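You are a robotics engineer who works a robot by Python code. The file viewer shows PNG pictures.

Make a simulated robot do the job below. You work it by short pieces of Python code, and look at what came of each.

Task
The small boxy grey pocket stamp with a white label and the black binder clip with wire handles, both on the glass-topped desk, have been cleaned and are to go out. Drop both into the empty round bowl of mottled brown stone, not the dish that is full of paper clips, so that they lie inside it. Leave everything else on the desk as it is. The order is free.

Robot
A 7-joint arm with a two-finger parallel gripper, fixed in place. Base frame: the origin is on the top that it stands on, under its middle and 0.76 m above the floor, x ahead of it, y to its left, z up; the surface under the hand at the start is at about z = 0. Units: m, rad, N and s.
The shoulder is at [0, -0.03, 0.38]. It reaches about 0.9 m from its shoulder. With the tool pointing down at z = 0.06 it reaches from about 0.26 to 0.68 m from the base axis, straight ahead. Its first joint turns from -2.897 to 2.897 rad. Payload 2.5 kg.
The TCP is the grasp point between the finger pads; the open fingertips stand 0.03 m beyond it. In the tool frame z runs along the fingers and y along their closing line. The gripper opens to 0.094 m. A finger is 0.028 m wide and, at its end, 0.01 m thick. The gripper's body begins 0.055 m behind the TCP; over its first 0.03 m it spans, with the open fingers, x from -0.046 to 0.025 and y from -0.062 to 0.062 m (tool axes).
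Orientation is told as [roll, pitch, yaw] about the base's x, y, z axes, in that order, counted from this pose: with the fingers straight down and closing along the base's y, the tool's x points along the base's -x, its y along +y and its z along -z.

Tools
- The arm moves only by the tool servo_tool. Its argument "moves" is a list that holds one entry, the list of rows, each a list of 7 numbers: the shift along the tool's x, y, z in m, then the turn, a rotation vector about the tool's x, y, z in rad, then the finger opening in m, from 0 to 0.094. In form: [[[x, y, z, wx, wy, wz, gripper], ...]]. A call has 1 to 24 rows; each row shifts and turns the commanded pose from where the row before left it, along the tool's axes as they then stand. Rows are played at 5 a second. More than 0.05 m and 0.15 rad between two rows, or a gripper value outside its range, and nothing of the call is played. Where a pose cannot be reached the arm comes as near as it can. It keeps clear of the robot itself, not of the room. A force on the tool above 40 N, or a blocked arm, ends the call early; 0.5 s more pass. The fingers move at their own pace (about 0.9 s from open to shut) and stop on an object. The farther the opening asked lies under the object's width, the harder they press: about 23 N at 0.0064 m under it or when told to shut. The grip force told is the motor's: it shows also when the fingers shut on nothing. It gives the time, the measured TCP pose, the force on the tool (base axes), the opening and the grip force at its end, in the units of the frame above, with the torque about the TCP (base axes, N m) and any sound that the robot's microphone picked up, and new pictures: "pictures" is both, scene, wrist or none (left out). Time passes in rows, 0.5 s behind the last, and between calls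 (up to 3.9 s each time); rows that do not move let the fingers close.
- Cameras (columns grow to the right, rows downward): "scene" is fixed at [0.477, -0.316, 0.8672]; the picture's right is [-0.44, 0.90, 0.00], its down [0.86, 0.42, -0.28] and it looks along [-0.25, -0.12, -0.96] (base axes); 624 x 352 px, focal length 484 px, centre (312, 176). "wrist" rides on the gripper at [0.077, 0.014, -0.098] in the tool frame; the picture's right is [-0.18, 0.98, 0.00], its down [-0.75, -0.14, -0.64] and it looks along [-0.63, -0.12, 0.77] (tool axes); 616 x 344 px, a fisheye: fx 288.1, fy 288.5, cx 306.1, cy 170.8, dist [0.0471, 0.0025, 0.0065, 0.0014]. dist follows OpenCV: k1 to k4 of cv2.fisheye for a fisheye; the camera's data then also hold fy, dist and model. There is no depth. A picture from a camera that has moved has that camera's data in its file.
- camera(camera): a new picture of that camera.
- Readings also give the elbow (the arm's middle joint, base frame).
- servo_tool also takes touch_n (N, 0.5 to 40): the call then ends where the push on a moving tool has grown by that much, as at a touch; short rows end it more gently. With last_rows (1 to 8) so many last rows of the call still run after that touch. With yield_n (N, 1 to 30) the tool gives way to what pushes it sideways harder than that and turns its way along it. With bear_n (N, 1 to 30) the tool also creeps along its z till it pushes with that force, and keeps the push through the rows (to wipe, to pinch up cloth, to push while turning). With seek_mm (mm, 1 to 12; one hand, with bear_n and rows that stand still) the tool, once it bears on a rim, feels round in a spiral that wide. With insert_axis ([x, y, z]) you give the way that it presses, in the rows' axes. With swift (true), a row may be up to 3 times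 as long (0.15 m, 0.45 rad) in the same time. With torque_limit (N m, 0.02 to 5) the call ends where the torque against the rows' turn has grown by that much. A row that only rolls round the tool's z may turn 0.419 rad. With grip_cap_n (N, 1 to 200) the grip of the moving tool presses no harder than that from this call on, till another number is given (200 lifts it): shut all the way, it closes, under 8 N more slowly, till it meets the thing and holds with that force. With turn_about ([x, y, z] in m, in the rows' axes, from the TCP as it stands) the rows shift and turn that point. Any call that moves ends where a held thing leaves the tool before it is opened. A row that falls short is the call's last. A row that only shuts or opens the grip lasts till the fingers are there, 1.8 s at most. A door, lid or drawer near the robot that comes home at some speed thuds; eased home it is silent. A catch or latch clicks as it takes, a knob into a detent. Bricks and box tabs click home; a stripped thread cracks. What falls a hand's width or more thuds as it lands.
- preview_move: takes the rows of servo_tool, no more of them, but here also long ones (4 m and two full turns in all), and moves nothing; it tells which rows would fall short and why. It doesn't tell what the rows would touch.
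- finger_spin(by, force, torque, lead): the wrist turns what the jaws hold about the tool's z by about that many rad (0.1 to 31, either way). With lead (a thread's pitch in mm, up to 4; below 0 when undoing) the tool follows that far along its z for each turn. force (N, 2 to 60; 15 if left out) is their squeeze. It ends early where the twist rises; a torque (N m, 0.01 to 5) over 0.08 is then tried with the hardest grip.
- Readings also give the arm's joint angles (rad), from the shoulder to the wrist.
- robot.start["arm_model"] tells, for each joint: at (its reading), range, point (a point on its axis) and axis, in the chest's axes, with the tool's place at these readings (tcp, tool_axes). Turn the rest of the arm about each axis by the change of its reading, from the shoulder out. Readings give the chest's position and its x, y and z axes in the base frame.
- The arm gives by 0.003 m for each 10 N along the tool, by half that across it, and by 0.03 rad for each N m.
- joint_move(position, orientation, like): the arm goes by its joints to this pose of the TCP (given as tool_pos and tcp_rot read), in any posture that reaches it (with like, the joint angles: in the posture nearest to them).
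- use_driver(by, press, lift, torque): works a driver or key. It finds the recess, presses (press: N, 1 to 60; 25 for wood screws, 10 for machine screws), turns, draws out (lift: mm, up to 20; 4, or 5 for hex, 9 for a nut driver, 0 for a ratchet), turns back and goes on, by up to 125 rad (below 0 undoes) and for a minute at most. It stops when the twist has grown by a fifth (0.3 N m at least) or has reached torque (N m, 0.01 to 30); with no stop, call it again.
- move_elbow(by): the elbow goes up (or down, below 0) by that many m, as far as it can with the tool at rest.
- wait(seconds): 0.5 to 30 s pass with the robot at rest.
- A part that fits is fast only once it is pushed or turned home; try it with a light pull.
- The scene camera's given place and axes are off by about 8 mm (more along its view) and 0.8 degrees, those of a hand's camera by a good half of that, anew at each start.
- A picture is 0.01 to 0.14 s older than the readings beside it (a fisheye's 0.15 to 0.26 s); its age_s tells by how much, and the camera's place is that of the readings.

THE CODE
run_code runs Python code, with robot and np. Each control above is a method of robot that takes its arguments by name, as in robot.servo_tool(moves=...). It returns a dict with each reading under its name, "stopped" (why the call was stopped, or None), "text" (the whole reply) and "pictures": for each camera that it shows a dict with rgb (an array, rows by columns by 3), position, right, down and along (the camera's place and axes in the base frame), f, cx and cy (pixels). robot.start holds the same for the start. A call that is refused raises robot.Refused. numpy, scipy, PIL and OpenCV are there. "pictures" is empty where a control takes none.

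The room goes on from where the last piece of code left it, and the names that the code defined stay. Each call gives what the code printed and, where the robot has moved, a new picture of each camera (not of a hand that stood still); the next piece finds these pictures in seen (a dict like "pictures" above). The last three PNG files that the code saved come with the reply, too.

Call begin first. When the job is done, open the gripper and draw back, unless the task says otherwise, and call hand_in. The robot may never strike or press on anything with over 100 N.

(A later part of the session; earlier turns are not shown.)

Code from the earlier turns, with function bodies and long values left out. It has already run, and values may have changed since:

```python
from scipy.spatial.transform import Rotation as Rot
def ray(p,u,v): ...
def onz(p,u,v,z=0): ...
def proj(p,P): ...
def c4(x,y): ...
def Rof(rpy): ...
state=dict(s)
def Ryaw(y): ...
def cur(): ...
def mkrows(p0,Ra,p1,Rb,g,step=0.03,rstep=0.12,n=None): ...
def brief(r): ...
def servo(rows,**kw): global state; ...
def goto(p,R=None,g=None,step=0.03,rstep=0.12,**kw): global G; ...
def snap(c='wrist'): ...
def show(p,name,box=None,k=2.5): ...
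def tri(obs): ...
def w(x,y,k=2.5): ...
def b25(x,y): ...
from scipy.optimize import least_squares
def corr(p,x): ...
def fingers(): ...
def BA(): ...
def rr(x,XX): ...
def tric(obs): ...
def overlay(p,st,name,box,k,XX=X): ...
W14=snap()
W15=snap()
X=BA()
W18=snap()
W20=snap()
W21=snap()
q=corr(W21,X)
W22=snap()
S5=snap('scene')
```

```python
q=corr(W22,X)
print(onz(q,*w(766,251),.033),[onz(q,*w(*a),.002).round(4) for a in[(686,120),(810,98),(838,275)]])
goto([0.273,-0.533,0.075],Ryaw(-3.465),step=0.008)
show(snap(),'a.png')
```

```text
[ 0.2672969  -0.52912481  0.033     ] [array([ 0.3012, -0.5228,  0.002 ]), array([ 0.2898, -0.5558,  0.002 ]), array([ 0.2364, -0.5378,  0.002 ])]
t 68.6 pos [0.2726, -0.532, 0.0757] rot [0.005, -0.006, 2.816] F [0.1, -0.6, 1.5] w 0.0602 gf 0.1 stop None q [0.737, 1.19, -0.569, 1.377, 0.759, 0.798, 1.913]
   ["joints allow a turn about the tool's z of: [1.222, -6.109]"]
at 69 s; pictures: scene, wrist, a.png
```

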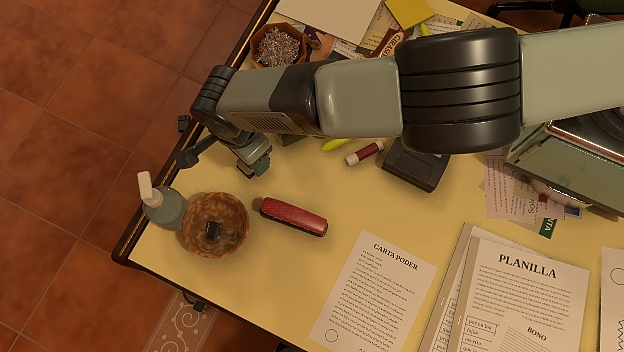

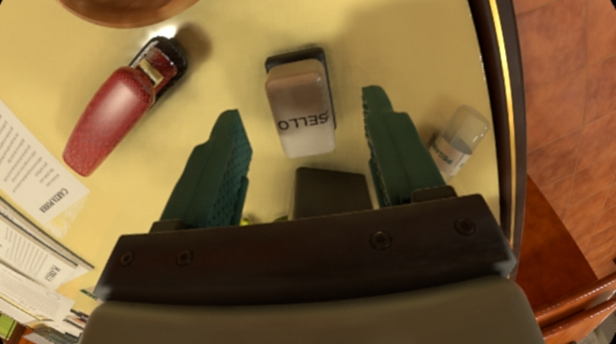

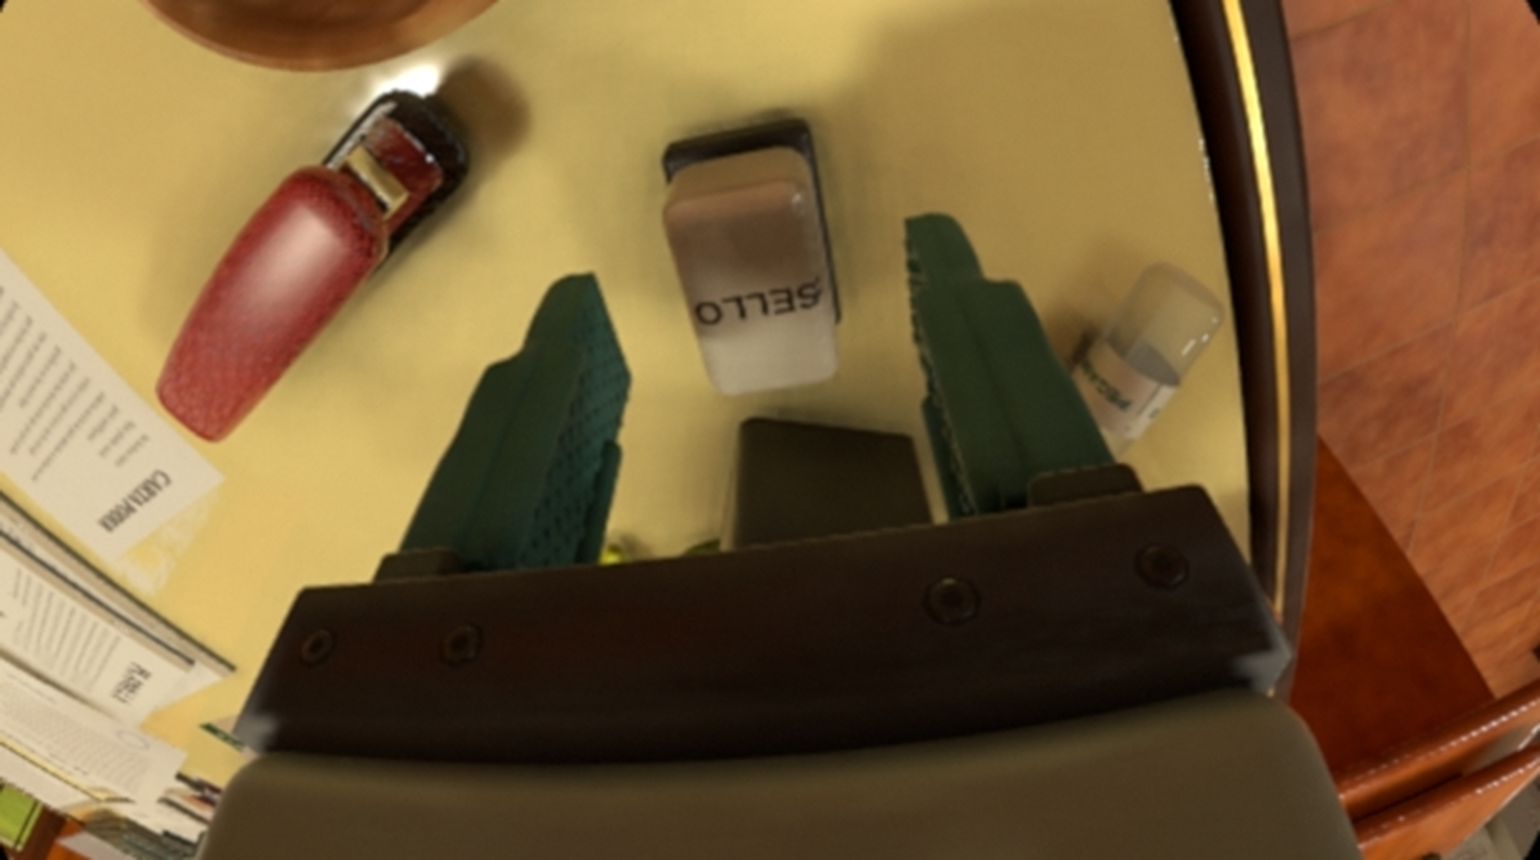

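```python
goto([0.2725,-0.5315,0.046],Ryaw(-3.465),step=0.004,touch_n=3)
show(snap(),'a.png')
```

```text
t 70.6 pos [0.2725, -0.5322, 0.0456] rot [0.0, 0.0, 2.815] F [0.0, -1.0, -0.4] w 0.0602 gf 0.1 stop None q [0.757, 1.244, -0.541, 1.351, 0.782, 0.764, 1.899]
   ["joints allow a turn about the tool's z of: [1.222, -6.109]"]
at 71 s; pictures: scene, wrist, a.png
```

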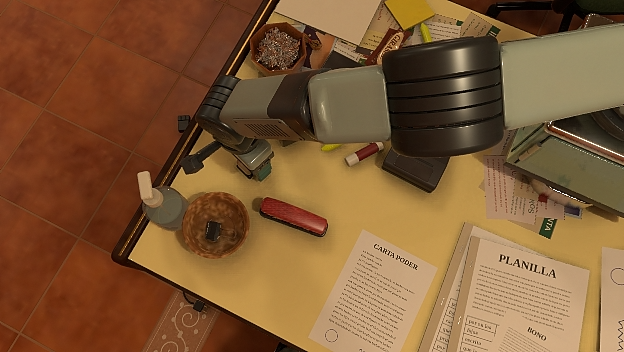

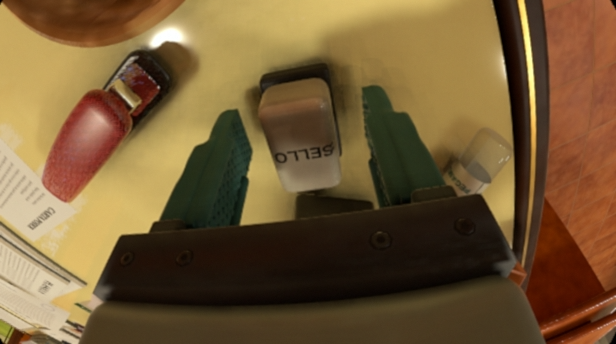

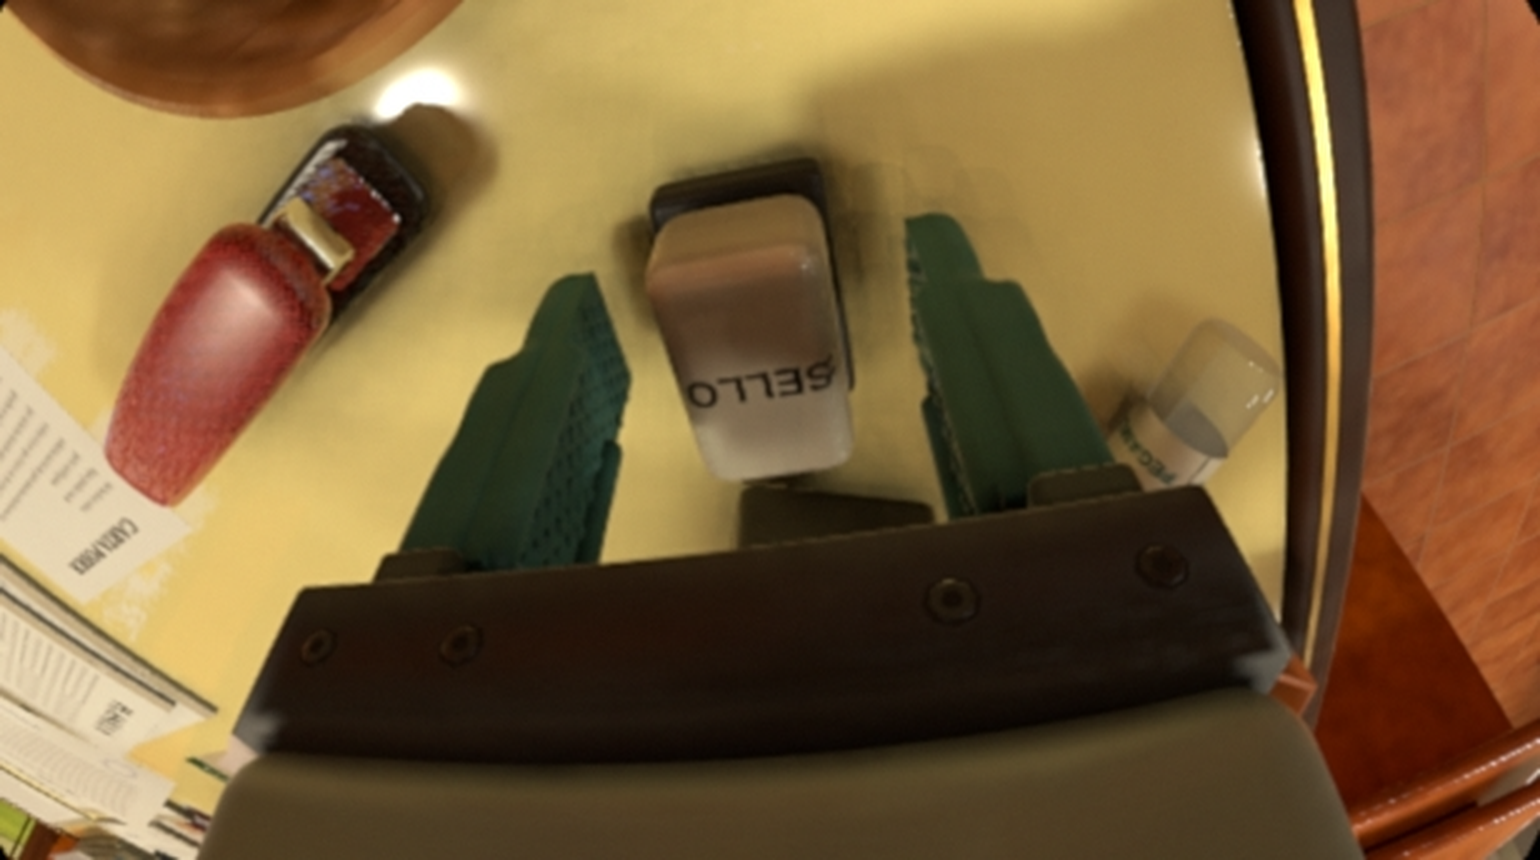

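```python
servo([[0,-0.001,0,0,0,0,0.05],[0,0,0,0,0,0,0.04]],grip_cap_n=12)
G=0.0
r=servo([[0,0,0,0,0,0,0.0]]*3,grip_cap_n=12)
if r['gripper_width']>0.02:
    W23=snap();show(W23,'a.png')
    p,R=cur()
    r=goto(p+[0.002,0,0.03],step=0.006)
    if not r['stopped']: goto([0.282,-0.532,0.225],step=0.02)
W24=snap();show(W24,'b.png')
```

```text
t 71.7 pos [0.2733, -0.5303, 0.045] rot [0.0, 0.0, 2.815] F [-0.2, 0.6, -0.4] w 0.04 gf 0.0 stop None q [0.754, 1.244, -0.539, 1.354, 0.784, 0.761, 1.899]
   ["joints allow a turn about the tool's z of: [1.222, -6.109]"]
t 72.9 pos [0.2734, -0.5304, 0.0452] rot [0.0, 0.0, 2.815] F [0.9, -0.8, 0.6] w 0.0314 gf 11.2 stop None q [0.754, 1.243, -0.539, 1.354, 0.784, 0.761, 1.899]
   ['mean force: [-0.04, 0.28, 0.29]', "joints allow a turn about the tool's z of: [1.222, -6.109]"]
t 74.4 pos [0.2748, -0.5305, 0.0752] rot [0.0, 0.0, 2.815] F [-0.2, -0.1, -1.1] w 0.0314 gf 11.2 stop None q [0.737, 1.185, -0.562, 1.382, 0.763, 0.796, 1.909]
   ["joints allow a turn about the tool's z of: [1.222, -6.109]"]
t 76.5 pos [0.2819, -0.5338, 0.2262] rot [-0.002, -0.005, 2.812] F [1.1, -0.1, -0.9] w 0.0314 gf 11.0 stop None q [0.67, 0.949, -0.686, 1.379, 0.637, 1.045, 1.997]
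   ["joints allow a turn about the tool's z of: [1.222, -5.934]"]
at 76 s; pictures: scene, wrist, a.png, b.png
```

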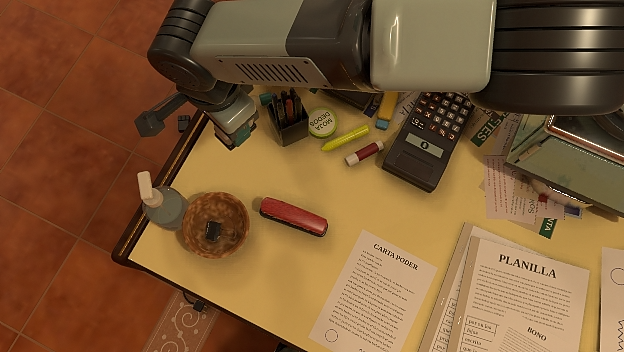

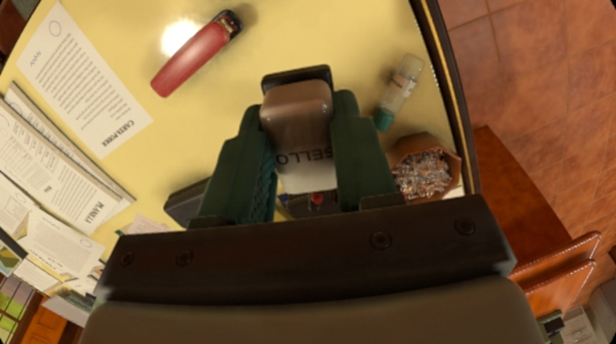

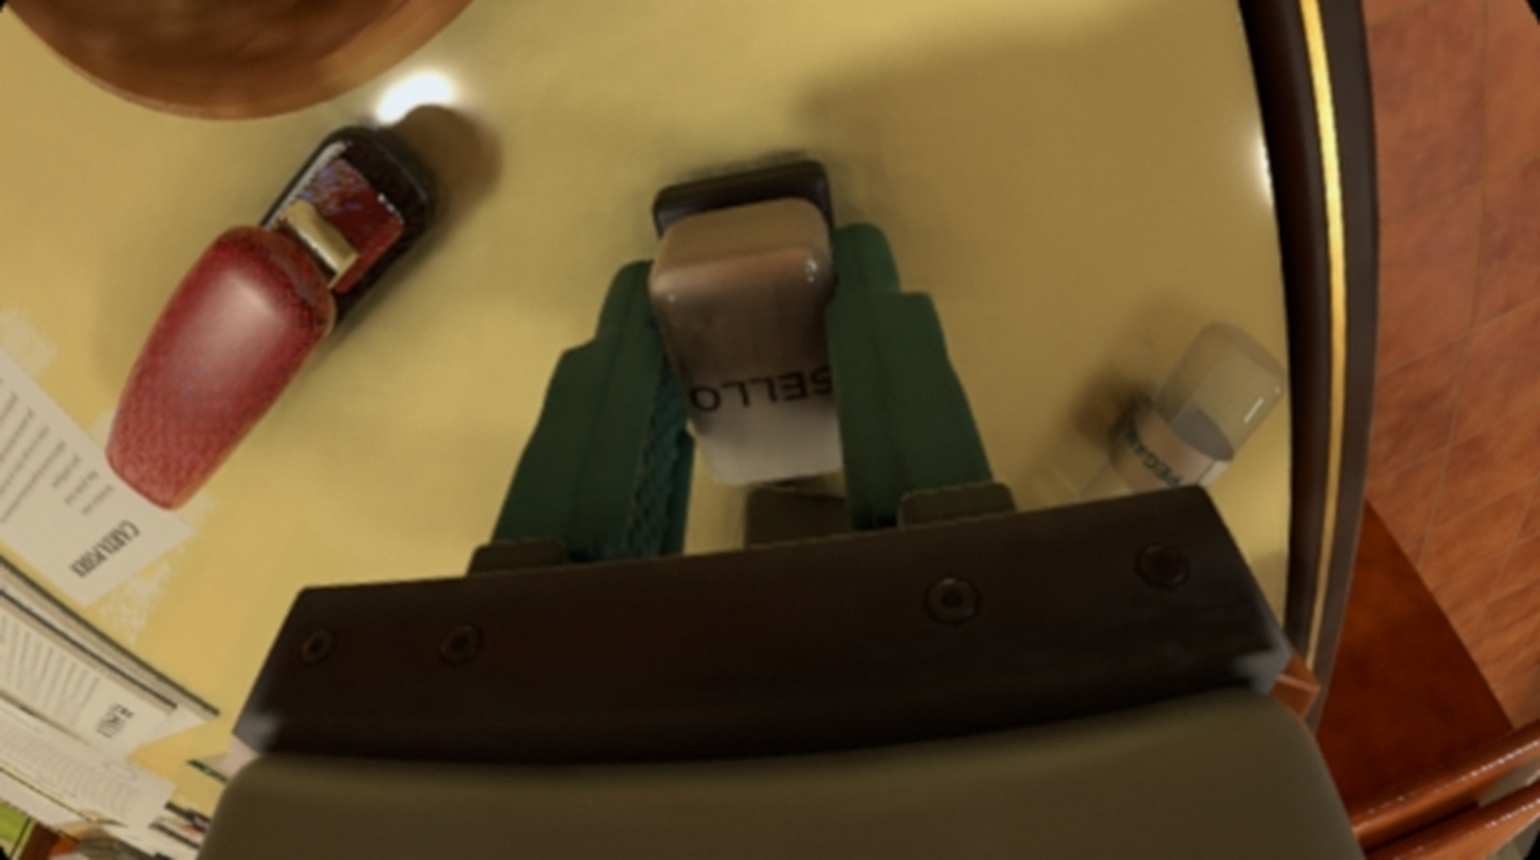

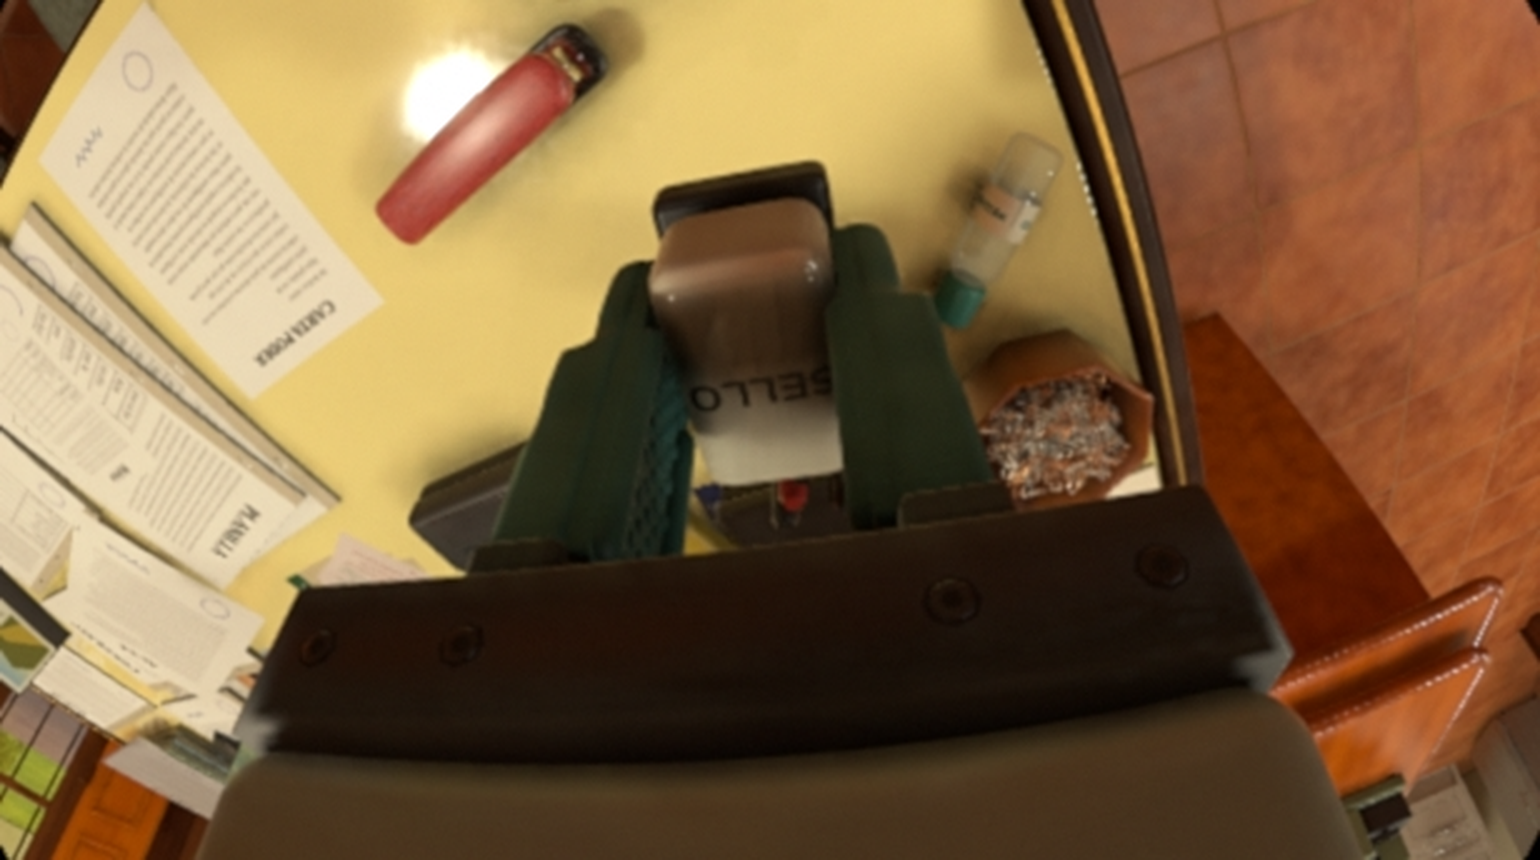

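```python
S6=snap('scene');show(S6,'a.png',(170,180,260,270),10)
rim=[(W20,[w(602,205),w(1091,205),w(665,65),w(1030,65),w(870,430),w(655,340),w(1020,352),w(760,3)])]
o=least_squares(lambda x:rr([x[0],x[1],.045,x[2]],X),[0.4,-0.53,0.055]);print(o.x.round(4),np.abs(o.fun).max().round(4));BC=o.x[:2]
cl=np.array([onz(corr(W20,X),*w(*q[:2]),q[2]) for q in[(808,187,.012),(924,168,.012),(817,264,.0205),(933,245,.0205),(852,72,.017)]])
print((cl-np.r_[BC,0]).round(4))
m=(cl[0]+cl[1])/2; ey=cl[1]-cl[0]+cl[3]-cl[2];ey[2]=0;ey/=np.linalg.norm(ey);ex=np.array([-ey[1],ey[0],0])
# obstacle points: clip body and handles
P=[]
for y in np.linspace(-.016,.016,9):
    for x,z in[(0,.012),(-.004,.016),(-.008,.02),(-.013,.0205),(-.018,.0205)]:P.append(np.r_[(m+ex*x+ey*y)[:2]-BC,z])
for y in(-.006,.006):
    for x in np.linspace(0,.03,7):P.append(np.r_[(m+ex*x+ey*y)[:2]-BC,.013+x*.15])
P=np.array(P)
prof=lambda r:np.interp(r,[0,.024,.036,.043,.049,.052,.08],[.006,.006,.015,.024,.035,.045,.045])
from scipy.optimize import minimize
cs=np.array([[a*.0265,b*.0175,-.016] for a in(-1,1) for b in(-1,1)])
def zc(x):
    R=Rot.from_euler('xyz',[x[3],x[4],x[2]]).as_matrix();c=cs@R.T+[x[0],x[1],0]
    z=(prof(np.hypot(c[:,0],c[:,1]))-c[:,2]).max()
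    n=R[:,2];d=P-[x[0],x[1],0]
    zz=(d@n+.016)/n[2];loc=(d-np.outer(zz,[0,0,1]))@R
    k=(abs(loc[:,0])<.0265)&(abs(loc[:,1])<.0175)
    return max(z,zz[k].max()) if k.any() else z
for yaw in(-1.3,-1.6,-1.9,-2.2,-2.5,-2.8):
    v=np.array([np.sin(yaw),-np.cos(yaw)]);best=[]
    for off in np.arange(0.004,.024,.002):
      for al in(-.006,-.003,0,.003,.006):
        c=v*off+al*np.array([np.cos(yaw),np.sin(yaw)])
        b=min((zc([*c,yaw,a,e]),a,e) for a in np.arange(-.7,.3,.05) for e in(-.2,-.1,0,.1,.2));best.append((b[0],off,al,b[1],b[2],*c))
    print(yaw,np.round(min(best),4))
```

```text
[ 0.4077 -0.5271  0.0598] 0.0016
[[-0.0091  0.0004  0.012 ]
 [ 0.0228  0.0094  0.012 ]
 [-0.0049 -0.0195  0.0205]
 [ 0.0274 -0.0104  0.0205]
 [-0.0015  0.035   0.017 ]]
-1.3 [ 0.0325  0.012   0.     -0.7     0.     -0.0116 -0.0032]
-1.6 [ 3.25e-02  1.20e-02  0.00e+00 -7.00e-01  0.00e+00 -1.20e-02  4.00e-04]
-1.9 [ 0.0339  0.014   0.003  -0.6    -0.2    -0.0142  0.0017]
-2.2 [ 0.0343  0.012   0.     -0.55    0.1    -0.0097  0.0071]
-2.5 [ 0.034   0.01    0.003  -0.5     0.1    -0.0084  0.0062]
-2.8 [ 0.0334  0.01    0.     -0.4     0.1    -0.0033  0.0094]
at 76 s; pictures: a.png
```

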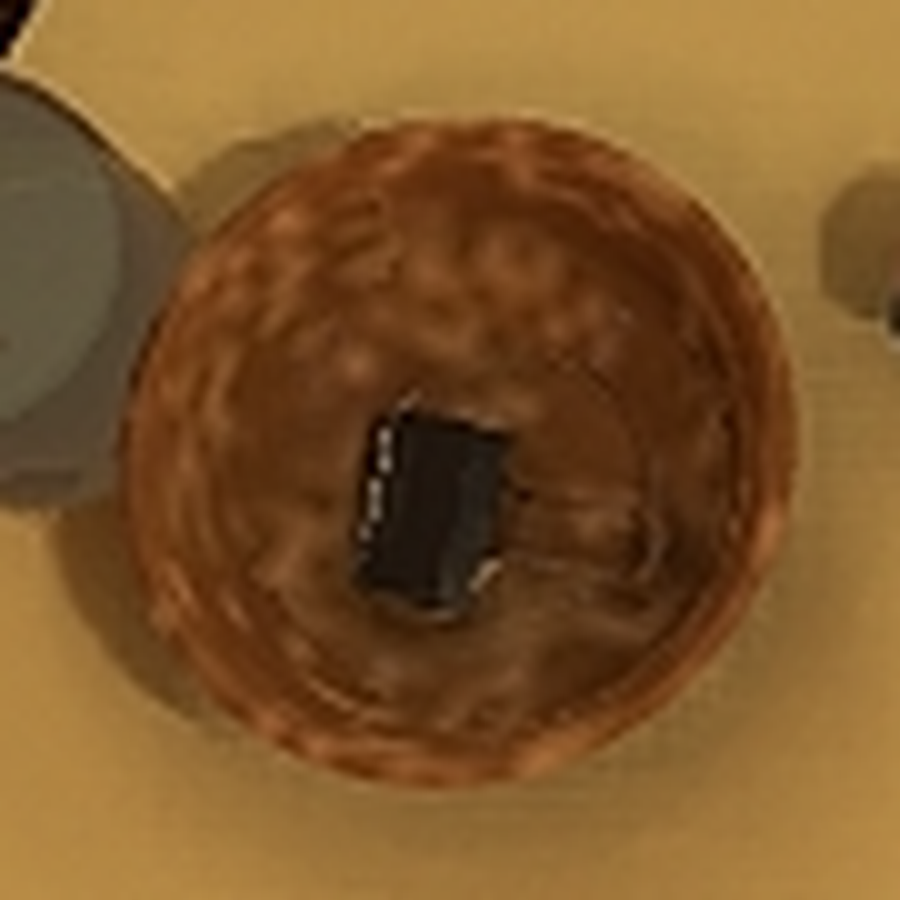

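```python
goto([0.33,-0.51,0.225],Ryaw(-2.85),step=0.02)
goto([0.397,-0.513,0.215],Ryaw(-2.3),step=0.02)
goto([0.397,-0.513,0.105],Ryaw(-2.3),step=0.012)
W25=snap();show(W25,'a.png')
S7=snap('scene');show(S7,'b.png',(110,130,290,280),6)
```

```text
t 78.1 pos [0.3297, -0.5101, 0.224] rot [0.0, 0.003, -2.848] F [-0.4, -1.0, -1.2] w 0.0314 gf 10.9 stop None q [0.653, 0.922, -0.55, 1.358, 0.52, 1.007, 1.543]
   ["joints allow a turn about the tool's z of: [1.745, -5.411]"]
t 79.6 pos [0.3977, -0.5126, 0.2148] rot [0.001, -0.001, -2.295] F [0.1, -0.3, 0.0] w 0.0314 gf 10.8 stop None q [0.674, 1.025, -0.428, 1.108, 0.412, 1.087, 1.19]
   ["joints allow a turn about the tool's z of: [2.094, -4.887]"]
t 82.0 pos [0.3961, -0.5122, 0.1048] rot [0.001, 0.001, -2.301] F [-0.6, 0.4, -0.9] w 0.0314 gf 11.0 stop None q [0.698, 1.203, -0.384, 1.096, 0.456, 0.922, 1.169]
   ["joints allow a turn about the tool's z of: [2.094, -4.887]"]
at 82 s; pictures: scene, wrist, a.png, b.png
```

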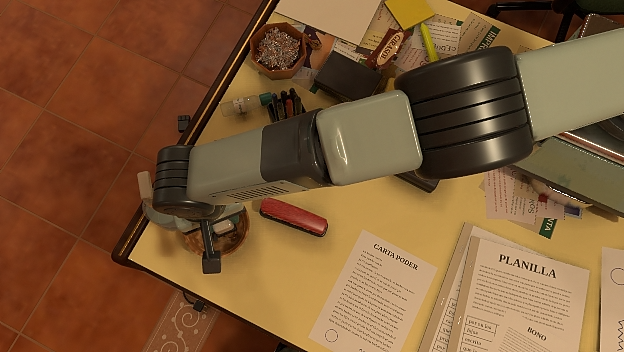

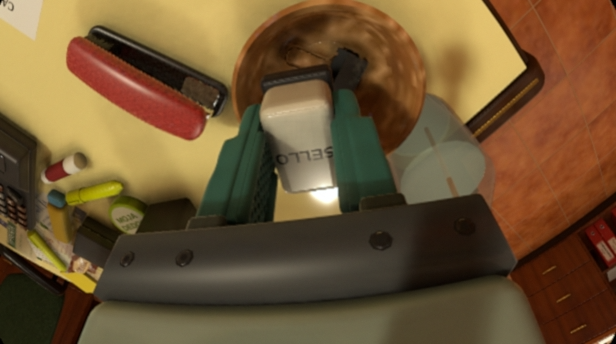

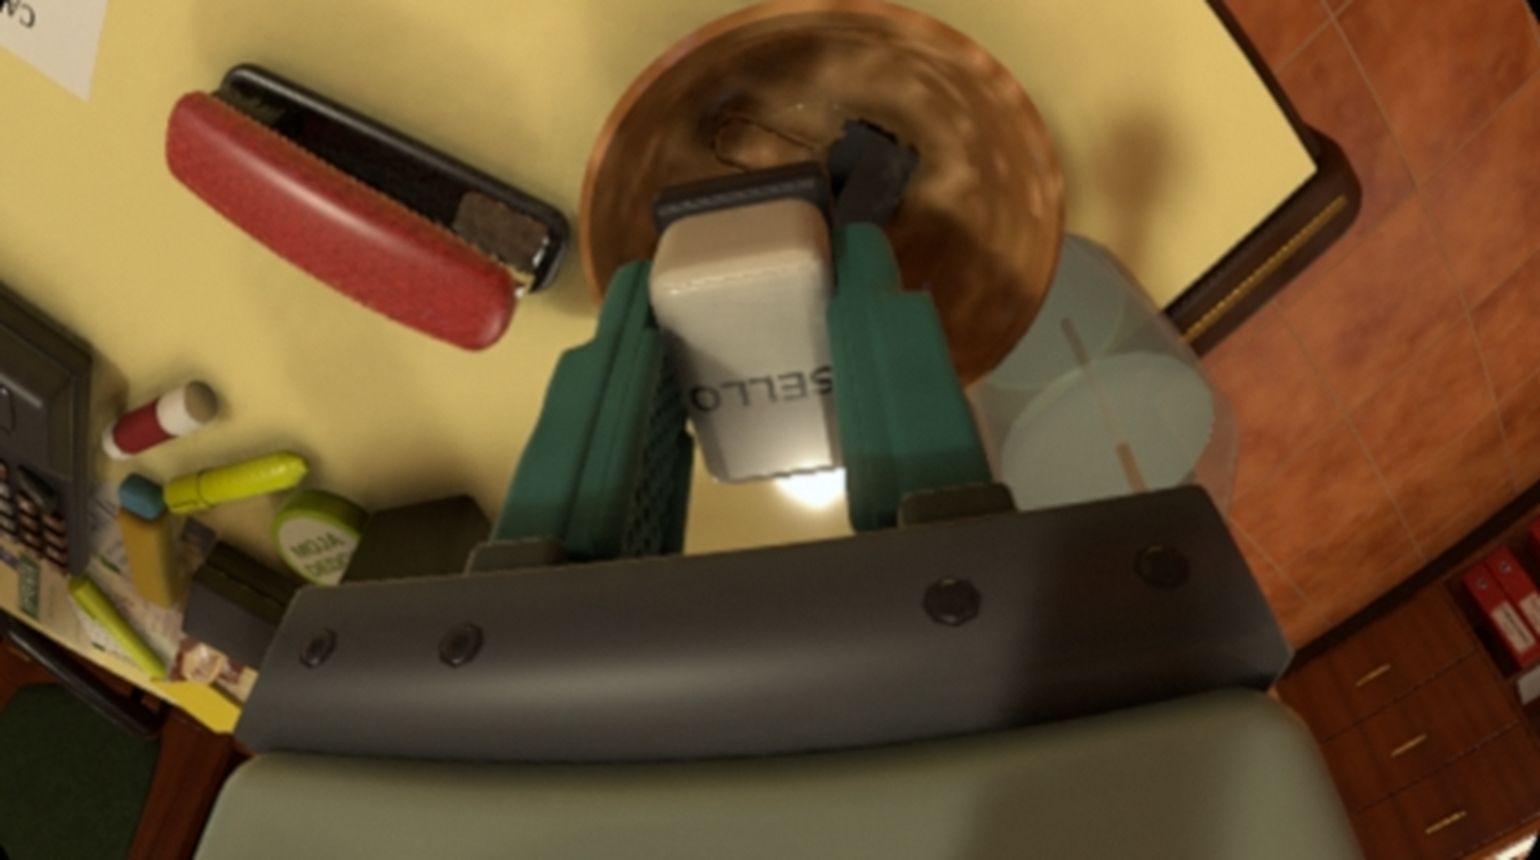

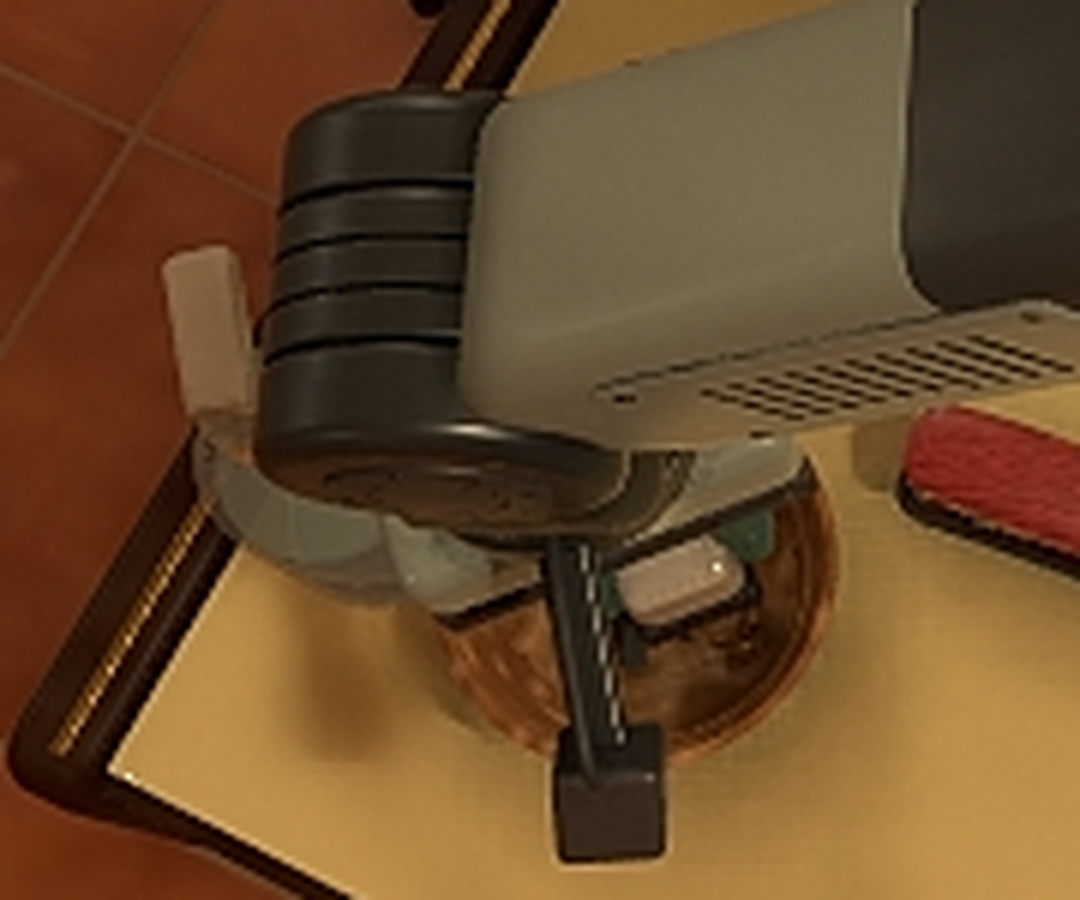

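```python
rim=[(W25,[w(581,220),w(1065,205),w(650,70),w(1010,75),w(970,385),w(1040,315),w(600,305),w(760,3)])]
o=least_squares(lambda x:rr([x[0],x[1],.045,x[2]],X),[0.4,-0.53,0.055]);print(o.x.round(4),np.abs(o.fun).max().round(4));BC=o.x[:2]
p,R=cur()
fe=np.array([onz(corr(W25,X),*w(*q),p[2]-0.044) for q in[(653,191),(826,161)]]);print(((fe-p)@R).round(4))
sc=(fe.mean(0)-R[:,0]*0.0265);print('stamp centre rel bowl, tool axes',((sc-np.r_[BC,0])@R).round(4))
```

```text
[ 0.4053 -0.5257  0.0587] 0.001
[[ 0.0238 -0.0176  0.044 ]
 [ 0.023   0.0184  0.044 ]]
stamp centre rel bowl, tool axes [ 0.0009 -0.0154 -0.0608]
at 82 s; pictures: none, as the robot has not moved
```

```python
p,R=cur()
t=p+R[:,1]*0.001
r=goto([t[0],t[1],0.085],Ryaw(-2.3),step=0.005,touch_n=2.5)
if not r['stopped']: r=goto([t[0],t[1],0.063],Ryaw(-2.3),step=0.0015,touch_n=2)
W26=snap();show(W26,'a.png')
S7=snap('scene');show(S7,'b.png',(110,130,290,280),6)
```

```text
t 83.2 pos [0.3963, -0.5128, 0.0857] rot [0.0, 0.002, -2.3] F [1.0, -1.0, -1.1] w 0.0314 gf 11.5 stop None q [0.703, 1.244, -0.377, 1.072, 0.461, 0.902, 1.171]
   ["joints allow a turn about the tool's z of: [2.094, -4.887]"]
t 86.5 pos [0.3975, -0.5145, 0.0663] rot [0.0, 0.002, -2.3] F [0.0, 0.2, 0.7] w 0.0314 gf 11.0 stop stopped in row 14: the force on the tool changed by as much as was asked; the commanded pose now lies on the row's line, as far along as the tool got q [0.709, 1.281, -0.372, 1.047, 0.466, 0.888, 1.173]
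   ["joints allow a turn about the tool's z of: [2.094, -4.887]", "stopped in row 14: the force on the tool changed by as much as was asked; the commanded pose now lies on the row's line, as far along as the tool got"]
at 87 s; pictures: scene, wrist, a.png, b.png
```

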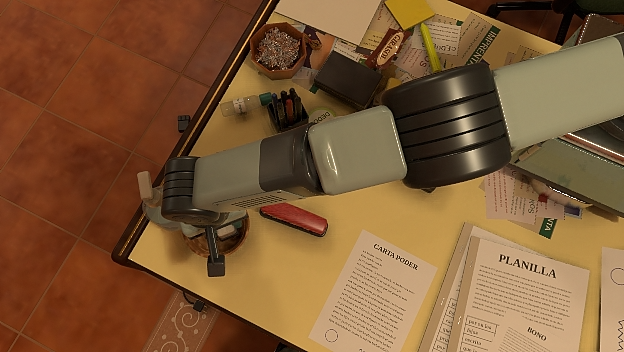

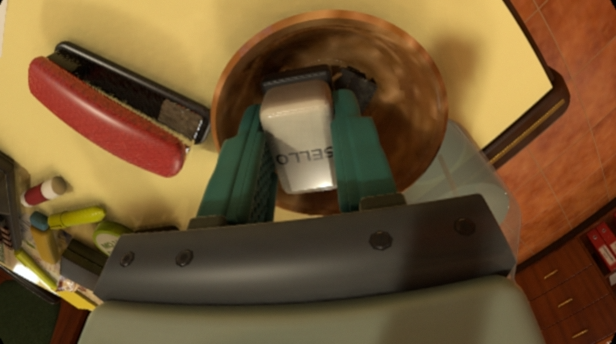

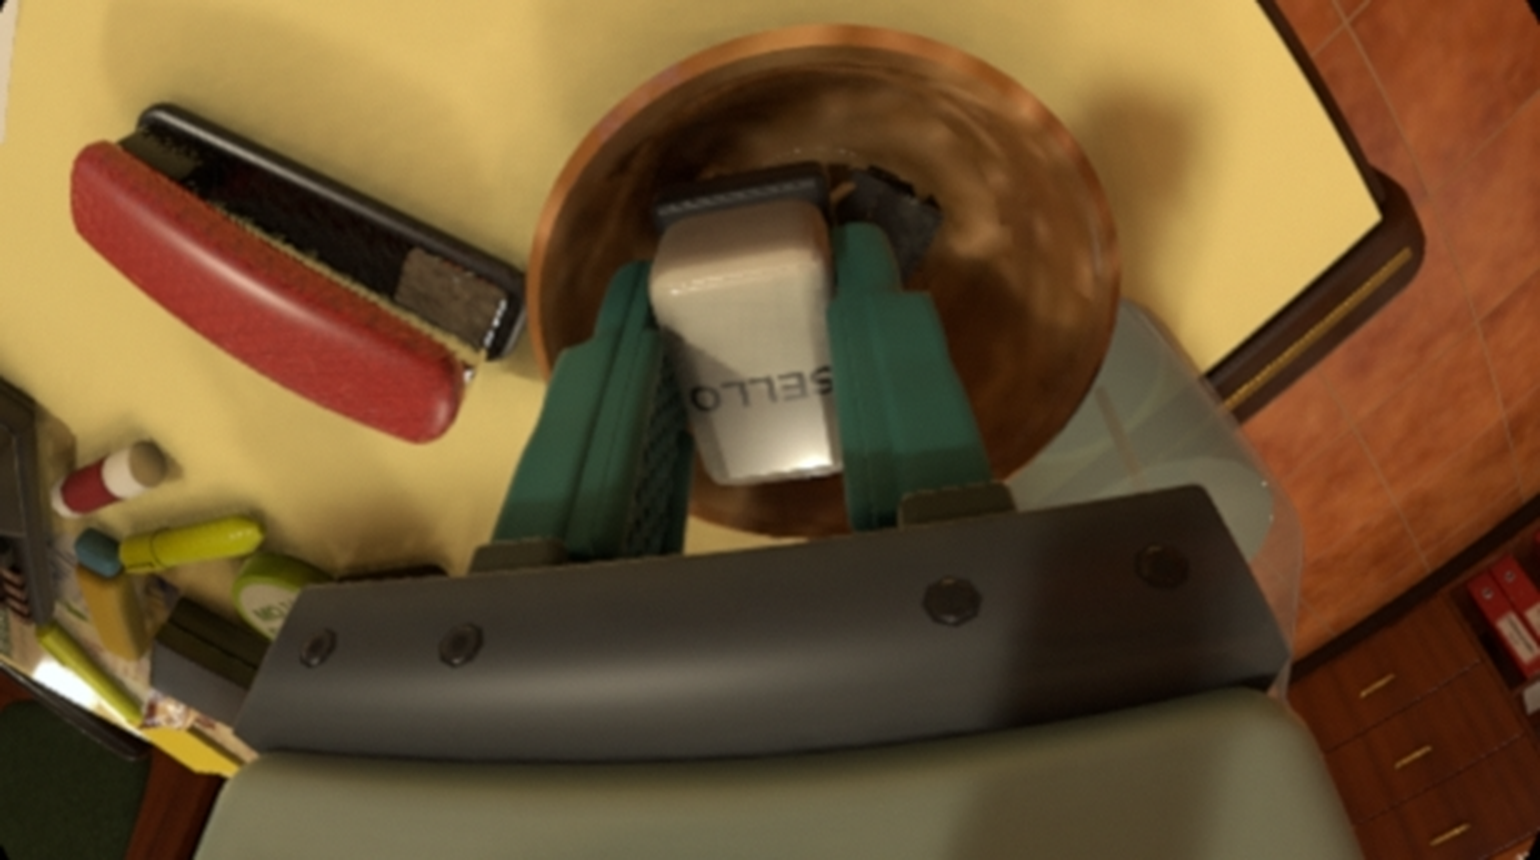

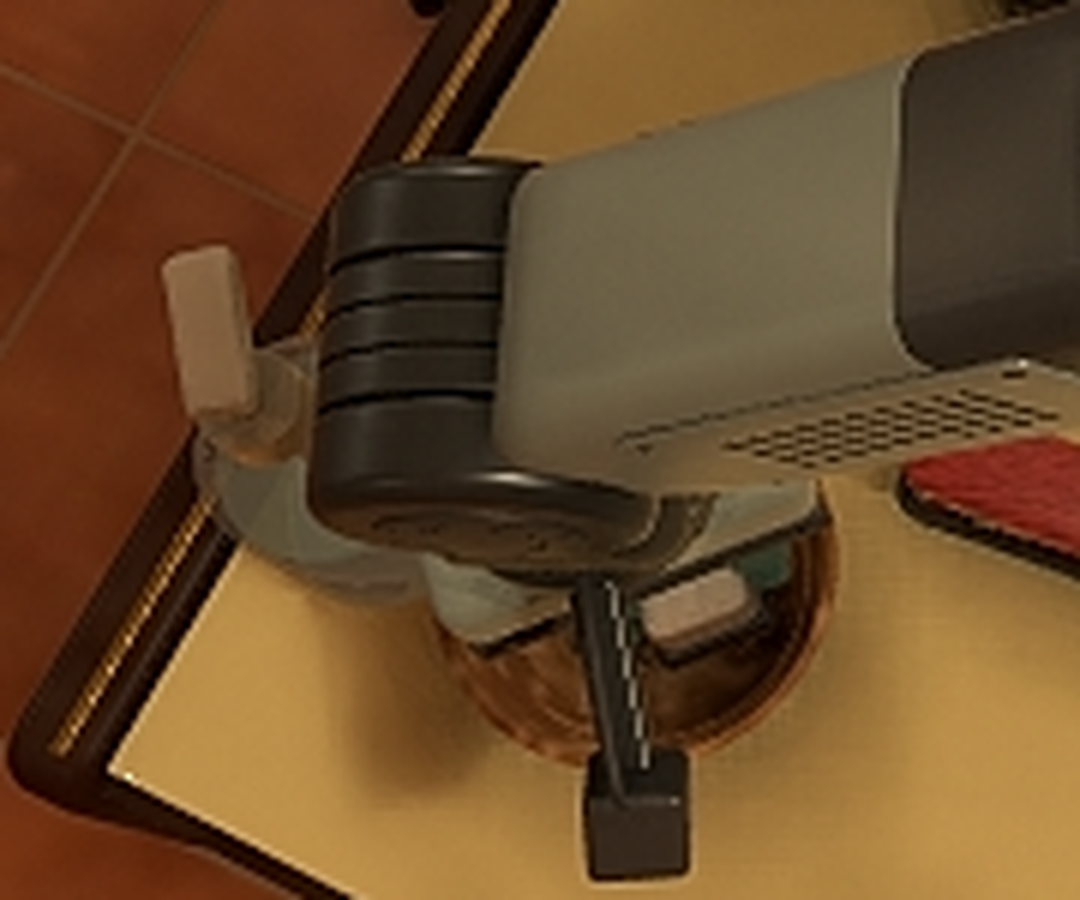

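```python
G=0.038
servo([[0,0,0,0,0,0,G]]*3)
show(snap(),'a.png')
G=0.05
servo([[0,0.002,-0.002,0,0,0,0.042],[0,0.002,-0.002,0,0,0,0.046],[0,0.002,-0.002,0,0,0,0.05],[0,0,0,0,0,0,G]])
show(snap(),'b.png')
p,R=cur()
goto([p[0],p[1],0.115],step=0.005)
W27=snap();show(W27,'c.png')
```

```text
t 87.5 pos [0.397, -0.5136, 0.0672] rot [0.0, 0.002, -2.307] F [-0.1, -1.5, 0.3] w 0.0385 gf 0.1 stop None q [0.707, 1.279, -0.372, 1.054, 0.468, 0.885, 1.18]
   ['mean force: [0.45, -0.07, 0.04]', "joints allow a turn about the tool's z of: [2.094, -4.887]"]
t 88.4 pos [0.4024, -0.5178, 0.0734] rot [0.0, 0.002, -2.307] F [0.4, 0.3, -0.7] w 0.0506 gf 0.1 stop None q [0.71, 1.286, -0.377, 1.014, 0.464, 0.916, 1.19]
   ["joints allow a turn about the tool's z of: [2.094, -4.887]"]
t 90.6 pos [0.4015, -0.518, 0.1148] rot [0.0, 0.002, -2.307] F [-0.5, 0.5, -0.4] w 0.0506 gf 0.1 stop None q [0.7, 1.204, -0.391, 1.054, 0.45, 0.96, 1.19]
   ["joints allow a turn about the tool's z of: [2.094, -4.887]"]
at 91 s; pictures: scene, wrist, a.png, b.png, c.png
```

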